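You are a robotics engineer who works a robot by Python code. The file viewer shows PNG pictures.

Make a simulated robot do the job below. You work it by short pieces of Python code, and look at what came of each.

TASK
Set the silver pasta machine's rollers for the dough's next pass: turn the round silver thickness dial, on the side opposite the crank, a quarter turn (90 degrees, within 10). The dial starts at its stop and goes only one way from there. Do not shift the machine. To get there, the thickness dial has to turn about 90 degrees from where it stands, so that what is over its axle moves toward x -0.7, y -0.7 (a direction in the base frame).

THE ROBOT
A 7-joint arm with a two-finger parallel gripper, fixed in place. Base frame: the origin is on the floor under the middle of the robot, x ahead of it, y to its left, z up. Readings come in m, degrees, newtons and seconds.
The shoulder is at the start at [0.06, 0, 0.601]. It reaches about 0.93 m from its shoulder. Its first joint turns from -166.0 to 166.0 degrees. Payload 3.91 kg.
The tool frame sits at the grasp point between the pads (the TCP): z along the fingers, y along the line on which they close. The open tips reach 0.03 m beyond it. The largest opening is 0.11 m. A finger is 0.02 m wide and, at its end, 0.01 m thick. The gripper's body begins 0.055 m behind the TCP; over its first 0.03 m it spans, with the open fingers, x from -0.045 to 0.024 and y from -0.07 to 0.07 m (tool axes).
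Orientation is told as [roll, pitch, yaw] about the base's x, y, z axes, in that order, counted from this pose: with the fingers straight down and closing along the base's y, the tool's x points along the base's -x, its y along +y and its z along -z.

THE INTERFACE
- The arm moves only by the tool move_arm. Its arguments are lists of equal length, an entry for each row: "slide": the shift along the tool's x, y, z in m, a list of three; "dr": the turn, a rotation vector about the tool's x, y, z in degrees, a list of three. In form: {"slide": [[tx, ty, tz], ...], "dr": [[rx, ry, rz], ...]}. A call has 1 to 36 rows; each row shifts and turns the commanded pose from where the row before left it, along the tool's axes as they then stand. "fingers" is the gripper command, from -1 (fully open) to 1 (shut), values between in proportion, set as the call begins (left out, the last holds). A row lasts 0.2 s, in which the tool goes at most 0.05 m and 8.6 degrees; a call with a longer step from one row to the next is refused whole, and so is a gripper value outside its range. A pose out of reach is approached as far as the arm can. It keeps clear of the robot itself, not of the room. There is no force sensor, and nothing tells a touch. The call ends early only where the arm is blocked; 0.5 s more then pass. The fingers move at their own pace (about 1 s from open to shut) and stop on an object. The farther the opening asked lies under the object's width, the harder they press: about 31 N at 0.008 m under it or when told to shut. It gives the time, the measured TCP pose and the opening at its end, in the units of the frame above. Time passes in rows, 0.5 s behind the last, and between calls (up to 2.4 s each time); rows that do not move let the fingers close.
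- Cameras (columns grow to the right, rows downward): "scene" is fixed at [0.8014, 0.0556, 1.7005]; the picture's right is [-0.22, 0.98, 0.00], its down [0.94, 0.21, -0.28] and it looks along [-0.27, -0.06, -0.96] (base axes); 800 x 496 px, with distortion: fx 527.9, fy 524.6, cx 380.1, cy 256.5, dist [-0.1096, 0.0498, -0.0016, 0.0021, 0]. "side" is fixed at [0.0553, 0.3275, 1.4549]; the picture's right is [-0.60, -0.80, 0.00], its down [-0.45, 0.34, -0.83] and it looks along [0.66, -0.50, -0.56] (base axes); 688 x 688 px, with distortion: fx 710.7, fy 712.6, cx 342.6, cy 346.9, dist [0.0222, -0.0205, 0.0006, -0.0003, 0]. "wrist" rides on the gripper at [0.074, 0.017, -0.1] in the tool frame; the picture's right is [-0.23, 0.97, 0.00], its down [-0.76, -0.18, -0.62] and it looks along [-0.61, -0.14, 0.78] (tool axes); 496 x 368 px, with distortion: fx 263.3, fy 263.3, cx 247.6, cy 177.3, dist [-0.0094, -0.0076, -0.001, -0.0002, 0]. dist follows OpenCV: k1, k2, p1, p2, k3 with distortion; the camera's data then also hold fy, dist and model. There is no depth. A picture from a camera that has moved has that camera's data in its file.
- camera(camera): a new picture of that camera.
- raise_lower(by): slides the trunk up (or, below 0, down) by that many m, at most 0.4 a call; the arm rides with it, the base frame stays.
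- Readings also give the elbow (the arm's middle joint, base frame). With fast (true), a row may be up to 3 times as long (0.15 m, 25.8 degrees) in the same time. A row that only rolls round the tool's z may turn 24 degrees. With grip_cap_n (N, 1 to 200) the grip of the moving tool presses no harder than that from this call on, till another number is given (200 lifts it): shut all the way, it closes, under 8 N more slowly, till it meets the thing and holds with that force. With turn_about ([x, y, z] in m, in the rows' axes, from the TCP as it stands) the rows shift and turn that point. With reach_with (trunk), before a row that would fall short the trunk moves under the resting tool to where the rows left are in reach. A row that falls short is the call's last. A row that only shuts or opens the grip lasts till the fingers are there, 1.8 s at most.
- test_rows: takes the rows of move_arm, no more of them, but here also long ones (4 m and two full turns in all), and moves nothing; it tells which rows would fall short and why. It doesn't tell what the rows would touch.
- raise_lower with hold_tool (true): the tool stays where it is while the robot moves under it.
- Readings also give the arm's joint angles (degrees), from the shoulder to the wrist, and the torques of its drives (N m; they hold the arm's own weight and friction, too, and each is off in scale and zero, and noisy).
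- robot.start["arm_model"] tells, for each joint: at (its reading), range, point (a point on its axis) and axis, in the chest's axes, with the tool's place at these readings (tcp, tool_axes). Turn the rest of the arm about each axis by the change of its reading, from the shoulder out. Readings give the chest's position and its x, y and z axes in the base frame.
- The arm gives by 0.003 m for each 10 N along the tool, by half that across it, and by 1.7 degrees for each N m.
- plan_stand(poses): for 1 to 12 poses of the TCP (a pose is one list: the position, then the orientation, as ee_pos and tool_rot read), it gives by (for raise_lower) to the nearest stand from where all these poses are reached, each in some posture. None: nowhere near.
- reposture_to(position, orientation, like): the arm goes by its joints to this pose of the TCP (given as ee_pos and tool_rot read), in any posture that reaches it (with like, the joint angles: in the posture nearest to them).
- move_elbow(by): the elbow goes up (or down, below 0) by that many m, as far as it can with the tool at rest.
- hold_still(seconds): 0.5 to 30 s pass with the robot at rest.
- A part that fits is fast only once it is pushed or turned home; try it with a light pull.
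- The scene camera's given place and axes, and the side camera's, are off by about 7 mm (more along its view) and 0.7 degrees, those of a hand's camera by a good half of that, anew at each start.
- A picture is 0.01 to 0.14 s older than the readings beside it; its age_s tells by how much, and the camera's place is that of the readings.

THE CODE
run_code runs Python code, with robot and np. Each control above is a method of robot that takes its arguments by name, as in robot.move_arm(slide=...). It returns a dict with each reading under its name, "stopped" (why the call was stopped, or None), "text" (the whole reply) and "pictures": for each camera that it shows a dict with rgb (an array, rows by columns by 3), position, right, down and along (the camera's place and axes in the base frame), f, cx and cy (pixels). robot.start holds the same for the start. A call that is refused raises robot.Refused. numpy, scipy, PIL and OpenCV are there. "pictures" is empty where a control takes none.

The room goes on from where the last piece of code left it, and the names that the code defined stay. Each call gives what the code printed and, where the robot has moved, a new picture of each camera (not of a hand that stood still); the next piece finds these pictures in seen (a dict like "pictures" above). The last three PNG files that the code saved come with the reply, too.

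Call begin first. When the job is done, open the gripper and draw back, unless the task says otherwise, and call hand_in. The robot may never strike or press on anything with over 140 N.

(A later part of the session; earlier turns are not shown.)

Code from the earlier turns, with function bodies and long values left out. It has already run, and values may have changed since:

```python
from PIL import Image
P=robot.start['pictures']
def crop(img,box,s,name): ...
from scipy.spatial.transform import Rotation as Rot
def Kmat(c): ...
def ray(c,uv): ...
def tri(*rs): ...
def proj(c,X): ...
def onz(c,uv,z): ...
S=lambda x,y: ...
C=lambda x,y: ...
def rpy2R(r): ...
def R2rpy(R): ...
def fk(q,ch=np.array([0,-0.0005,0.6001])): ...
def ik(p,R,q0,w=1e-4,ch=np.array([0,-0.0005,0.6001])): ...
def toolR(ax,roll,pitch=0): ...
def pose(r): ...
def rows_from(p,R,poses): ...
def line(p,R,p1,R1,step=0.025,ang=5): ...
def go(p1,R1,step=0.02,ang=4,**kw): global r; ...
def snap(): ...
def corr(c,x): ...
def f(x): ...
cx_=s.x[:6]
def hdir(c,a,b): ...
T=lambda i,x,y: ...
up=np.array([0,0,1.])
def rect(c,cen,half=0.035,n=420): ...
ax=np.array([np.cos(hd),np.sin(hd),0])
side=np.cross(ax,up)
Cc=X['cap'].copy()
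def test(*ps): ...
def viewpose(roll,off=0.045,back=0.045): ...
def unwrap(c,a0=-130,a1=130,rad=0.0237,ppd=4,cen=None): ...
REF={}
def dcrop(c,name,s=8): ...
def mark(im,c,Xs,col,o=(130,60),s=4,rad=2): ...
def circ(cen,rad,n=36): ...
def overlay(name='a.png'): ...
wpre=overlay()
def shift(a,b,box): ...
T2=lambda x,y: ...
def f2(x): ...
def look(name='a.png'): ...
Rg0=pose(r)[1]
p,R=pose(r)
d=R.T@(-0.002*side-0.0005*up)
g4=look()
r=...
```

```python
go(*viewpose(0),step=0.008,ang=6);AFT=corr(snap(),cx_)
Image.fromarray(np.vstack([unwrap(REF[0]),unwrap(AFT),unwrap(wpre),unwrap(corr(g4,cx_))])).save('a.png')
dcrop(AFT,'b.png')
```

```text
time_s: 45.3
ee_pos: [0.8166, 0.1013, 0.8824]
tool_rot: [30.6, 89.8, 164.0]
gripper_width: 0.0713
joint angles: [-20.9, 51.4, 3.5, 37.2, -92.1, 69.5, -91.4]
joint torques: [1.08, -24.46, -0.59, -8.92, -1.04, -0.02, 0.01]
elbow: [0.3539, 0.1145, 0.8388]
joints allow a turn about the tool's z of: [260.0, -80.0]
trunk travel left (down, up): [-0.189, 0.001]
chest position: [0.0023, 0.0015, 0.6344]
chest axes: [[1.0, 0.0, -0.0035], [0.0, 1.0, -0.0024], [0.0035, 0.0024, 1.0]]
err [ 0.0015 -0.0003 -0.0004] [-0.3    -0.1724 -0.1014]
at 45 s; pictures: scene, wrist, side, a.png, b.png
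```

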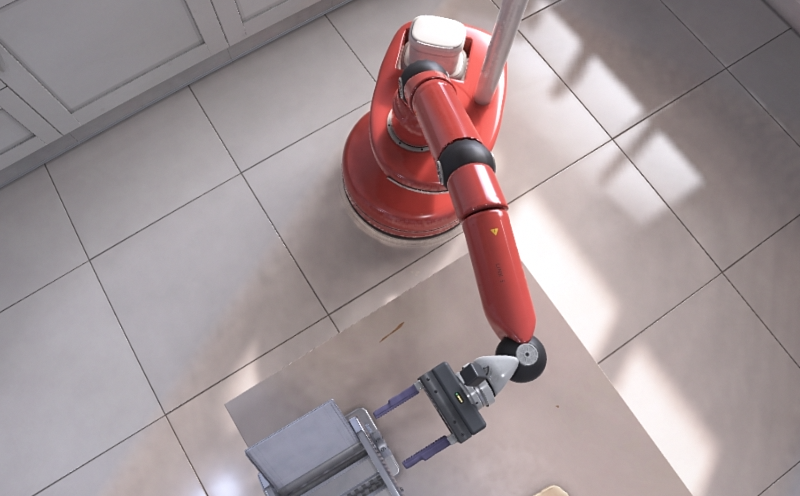

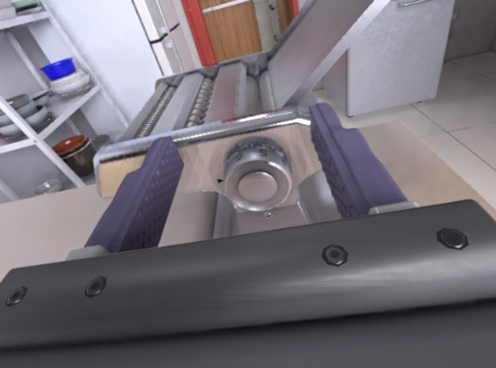

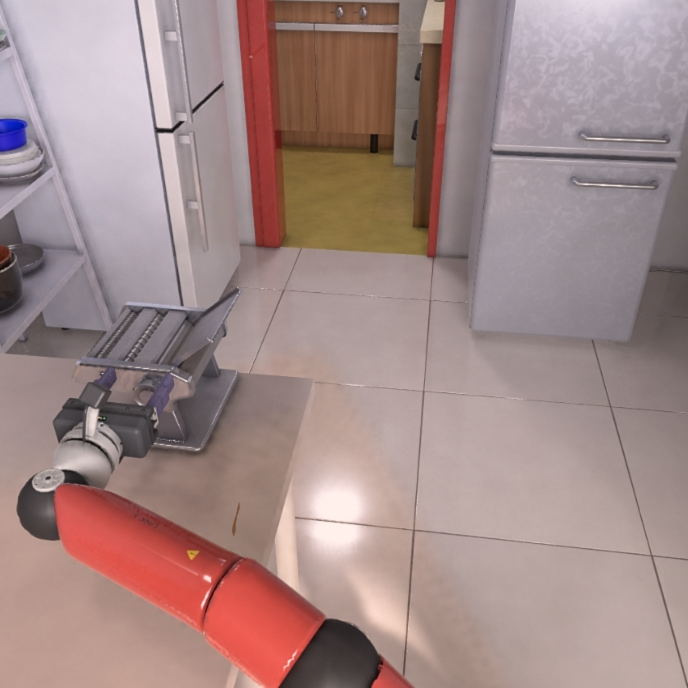

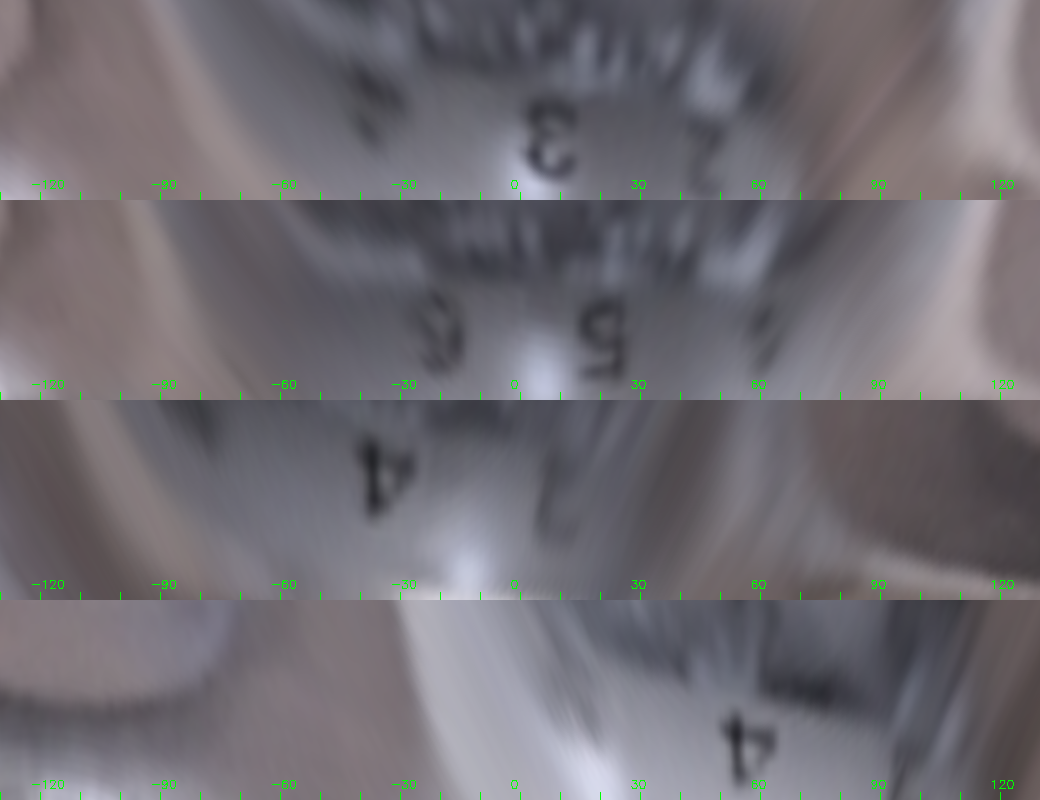

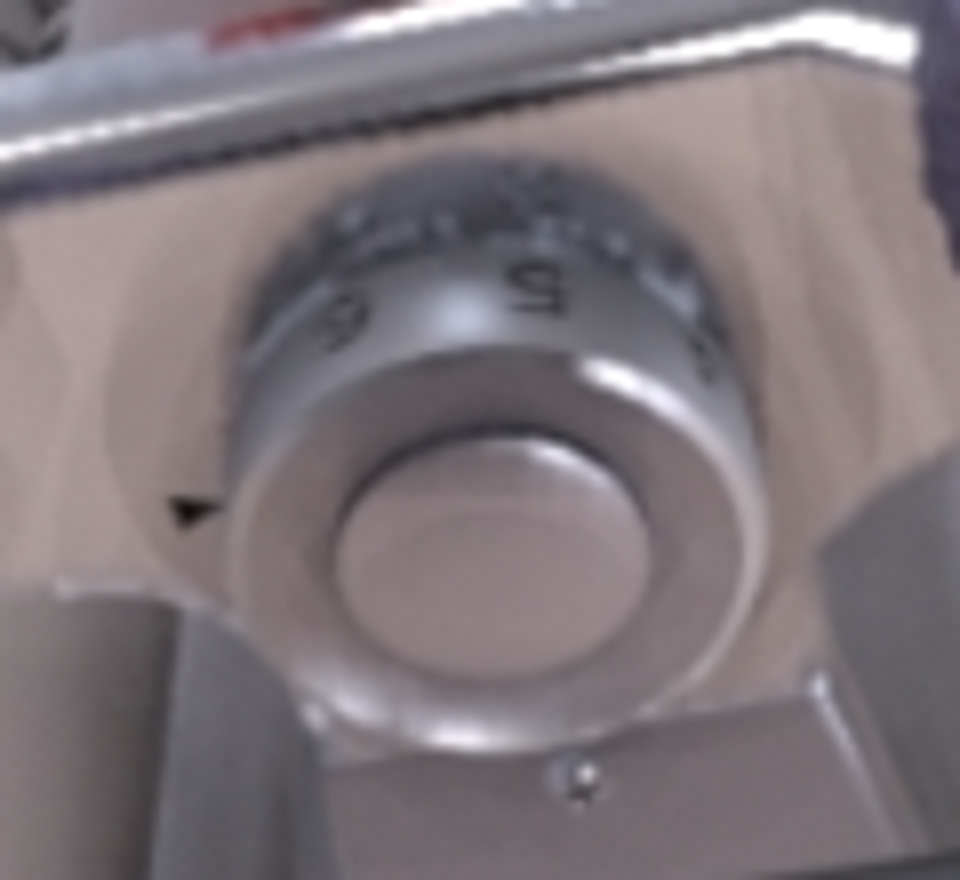

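```python
go(Cc-0.16*ax+0.10*up,toolR(ax,0),step=0.015,fingers=-1)
r=robot.hold_still(seconds=2)
sc=robot.camera(camera='scene')['pictures']['scene'];sd=robot.camera(camera='side')['pictures']['side']
print(shift(P['scene']['rgb'],sc['rgb'],(240,395,405,495)),shift(P['side']['rgb'],sd['rgb'],(90,285,245,370)))
crop(np.hstack([P['scene']['rgb'][390:496,235:415],sc['rgb'][390:496,235:415]]),(0,0,360,106),4,'a.png')
```

```text
time_s: 47.6
ee_pos: [0.7347, 0.1859, 0.9379]
tool_rot: [168.8, 90.0, -57.3]
gripper_width: 0.1098
joint angles: [-29.6, 42.6, 5.8, 44.7, -93.4, 79.7, -92.7]
joint torques: [1.3, -22.47, -0.62, -8.99, -1.16, 0.0, -0.03]
elbow: [0.3009, 0.1425, 0.8834]
joints allow a turn about the tool's z of: [260.0, -80.0]
trunk travel left (down, up): [-0.189, 0.001]
chest position: [0.0014, 0.0012, 0.6353]
chest axes: [[1.0, 0.0, -0.003], [0.0, 1.0, -0.0029], [0.003, 0.0029, 1.0]]
err [-0.001   0.0011  0.0001] [ 0.2  0.  -0. ]
(0.949, array([-0.0081,  0.3005], dtype=float32), np.float32(-0.14931262)) (0.99, array([-0.0054, -0.1728], dtype=float32), np.float32(0.09533002))
at 50 s; pictures: scene, wrist, side, a.png
```

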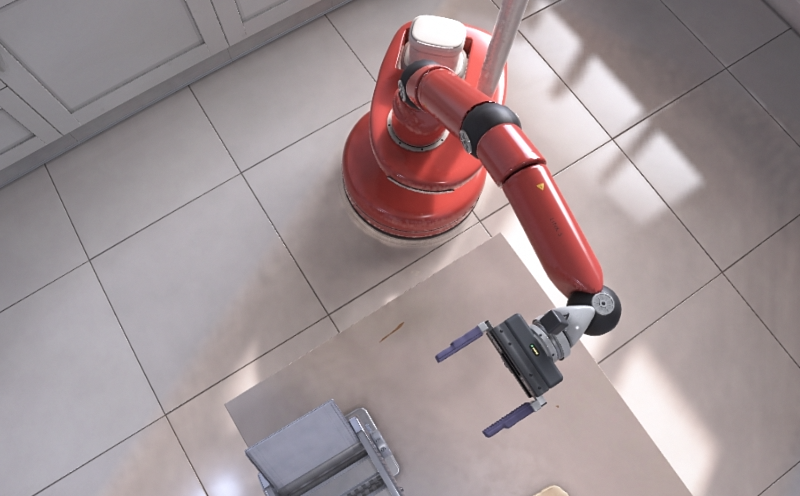

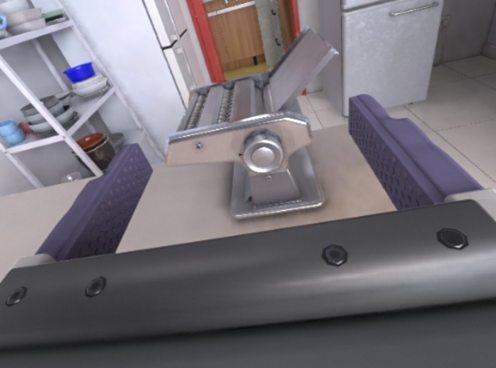

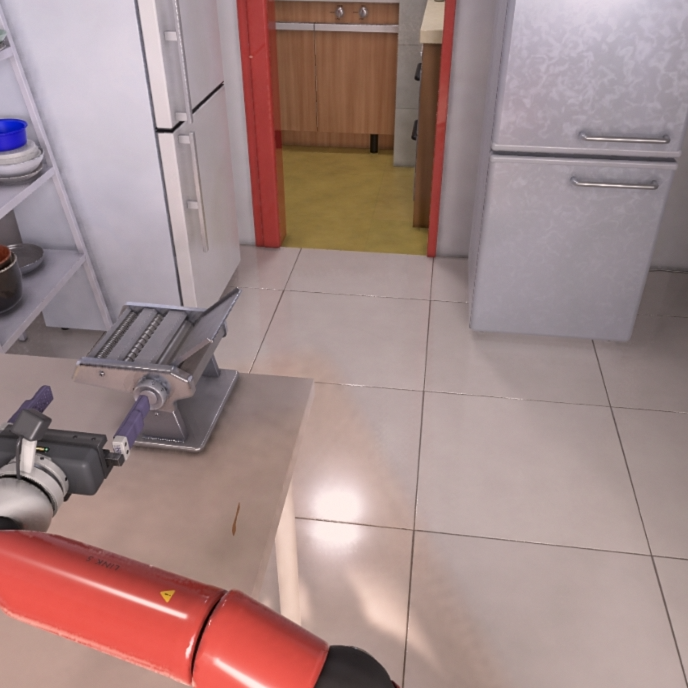

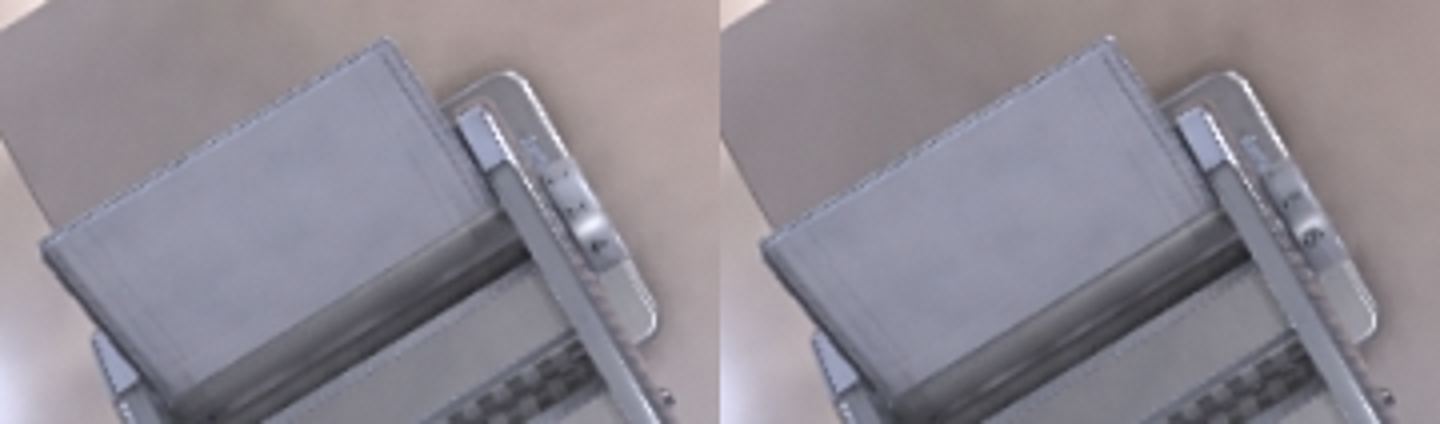

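Request:
hand_in()

```text
Handed in.
```

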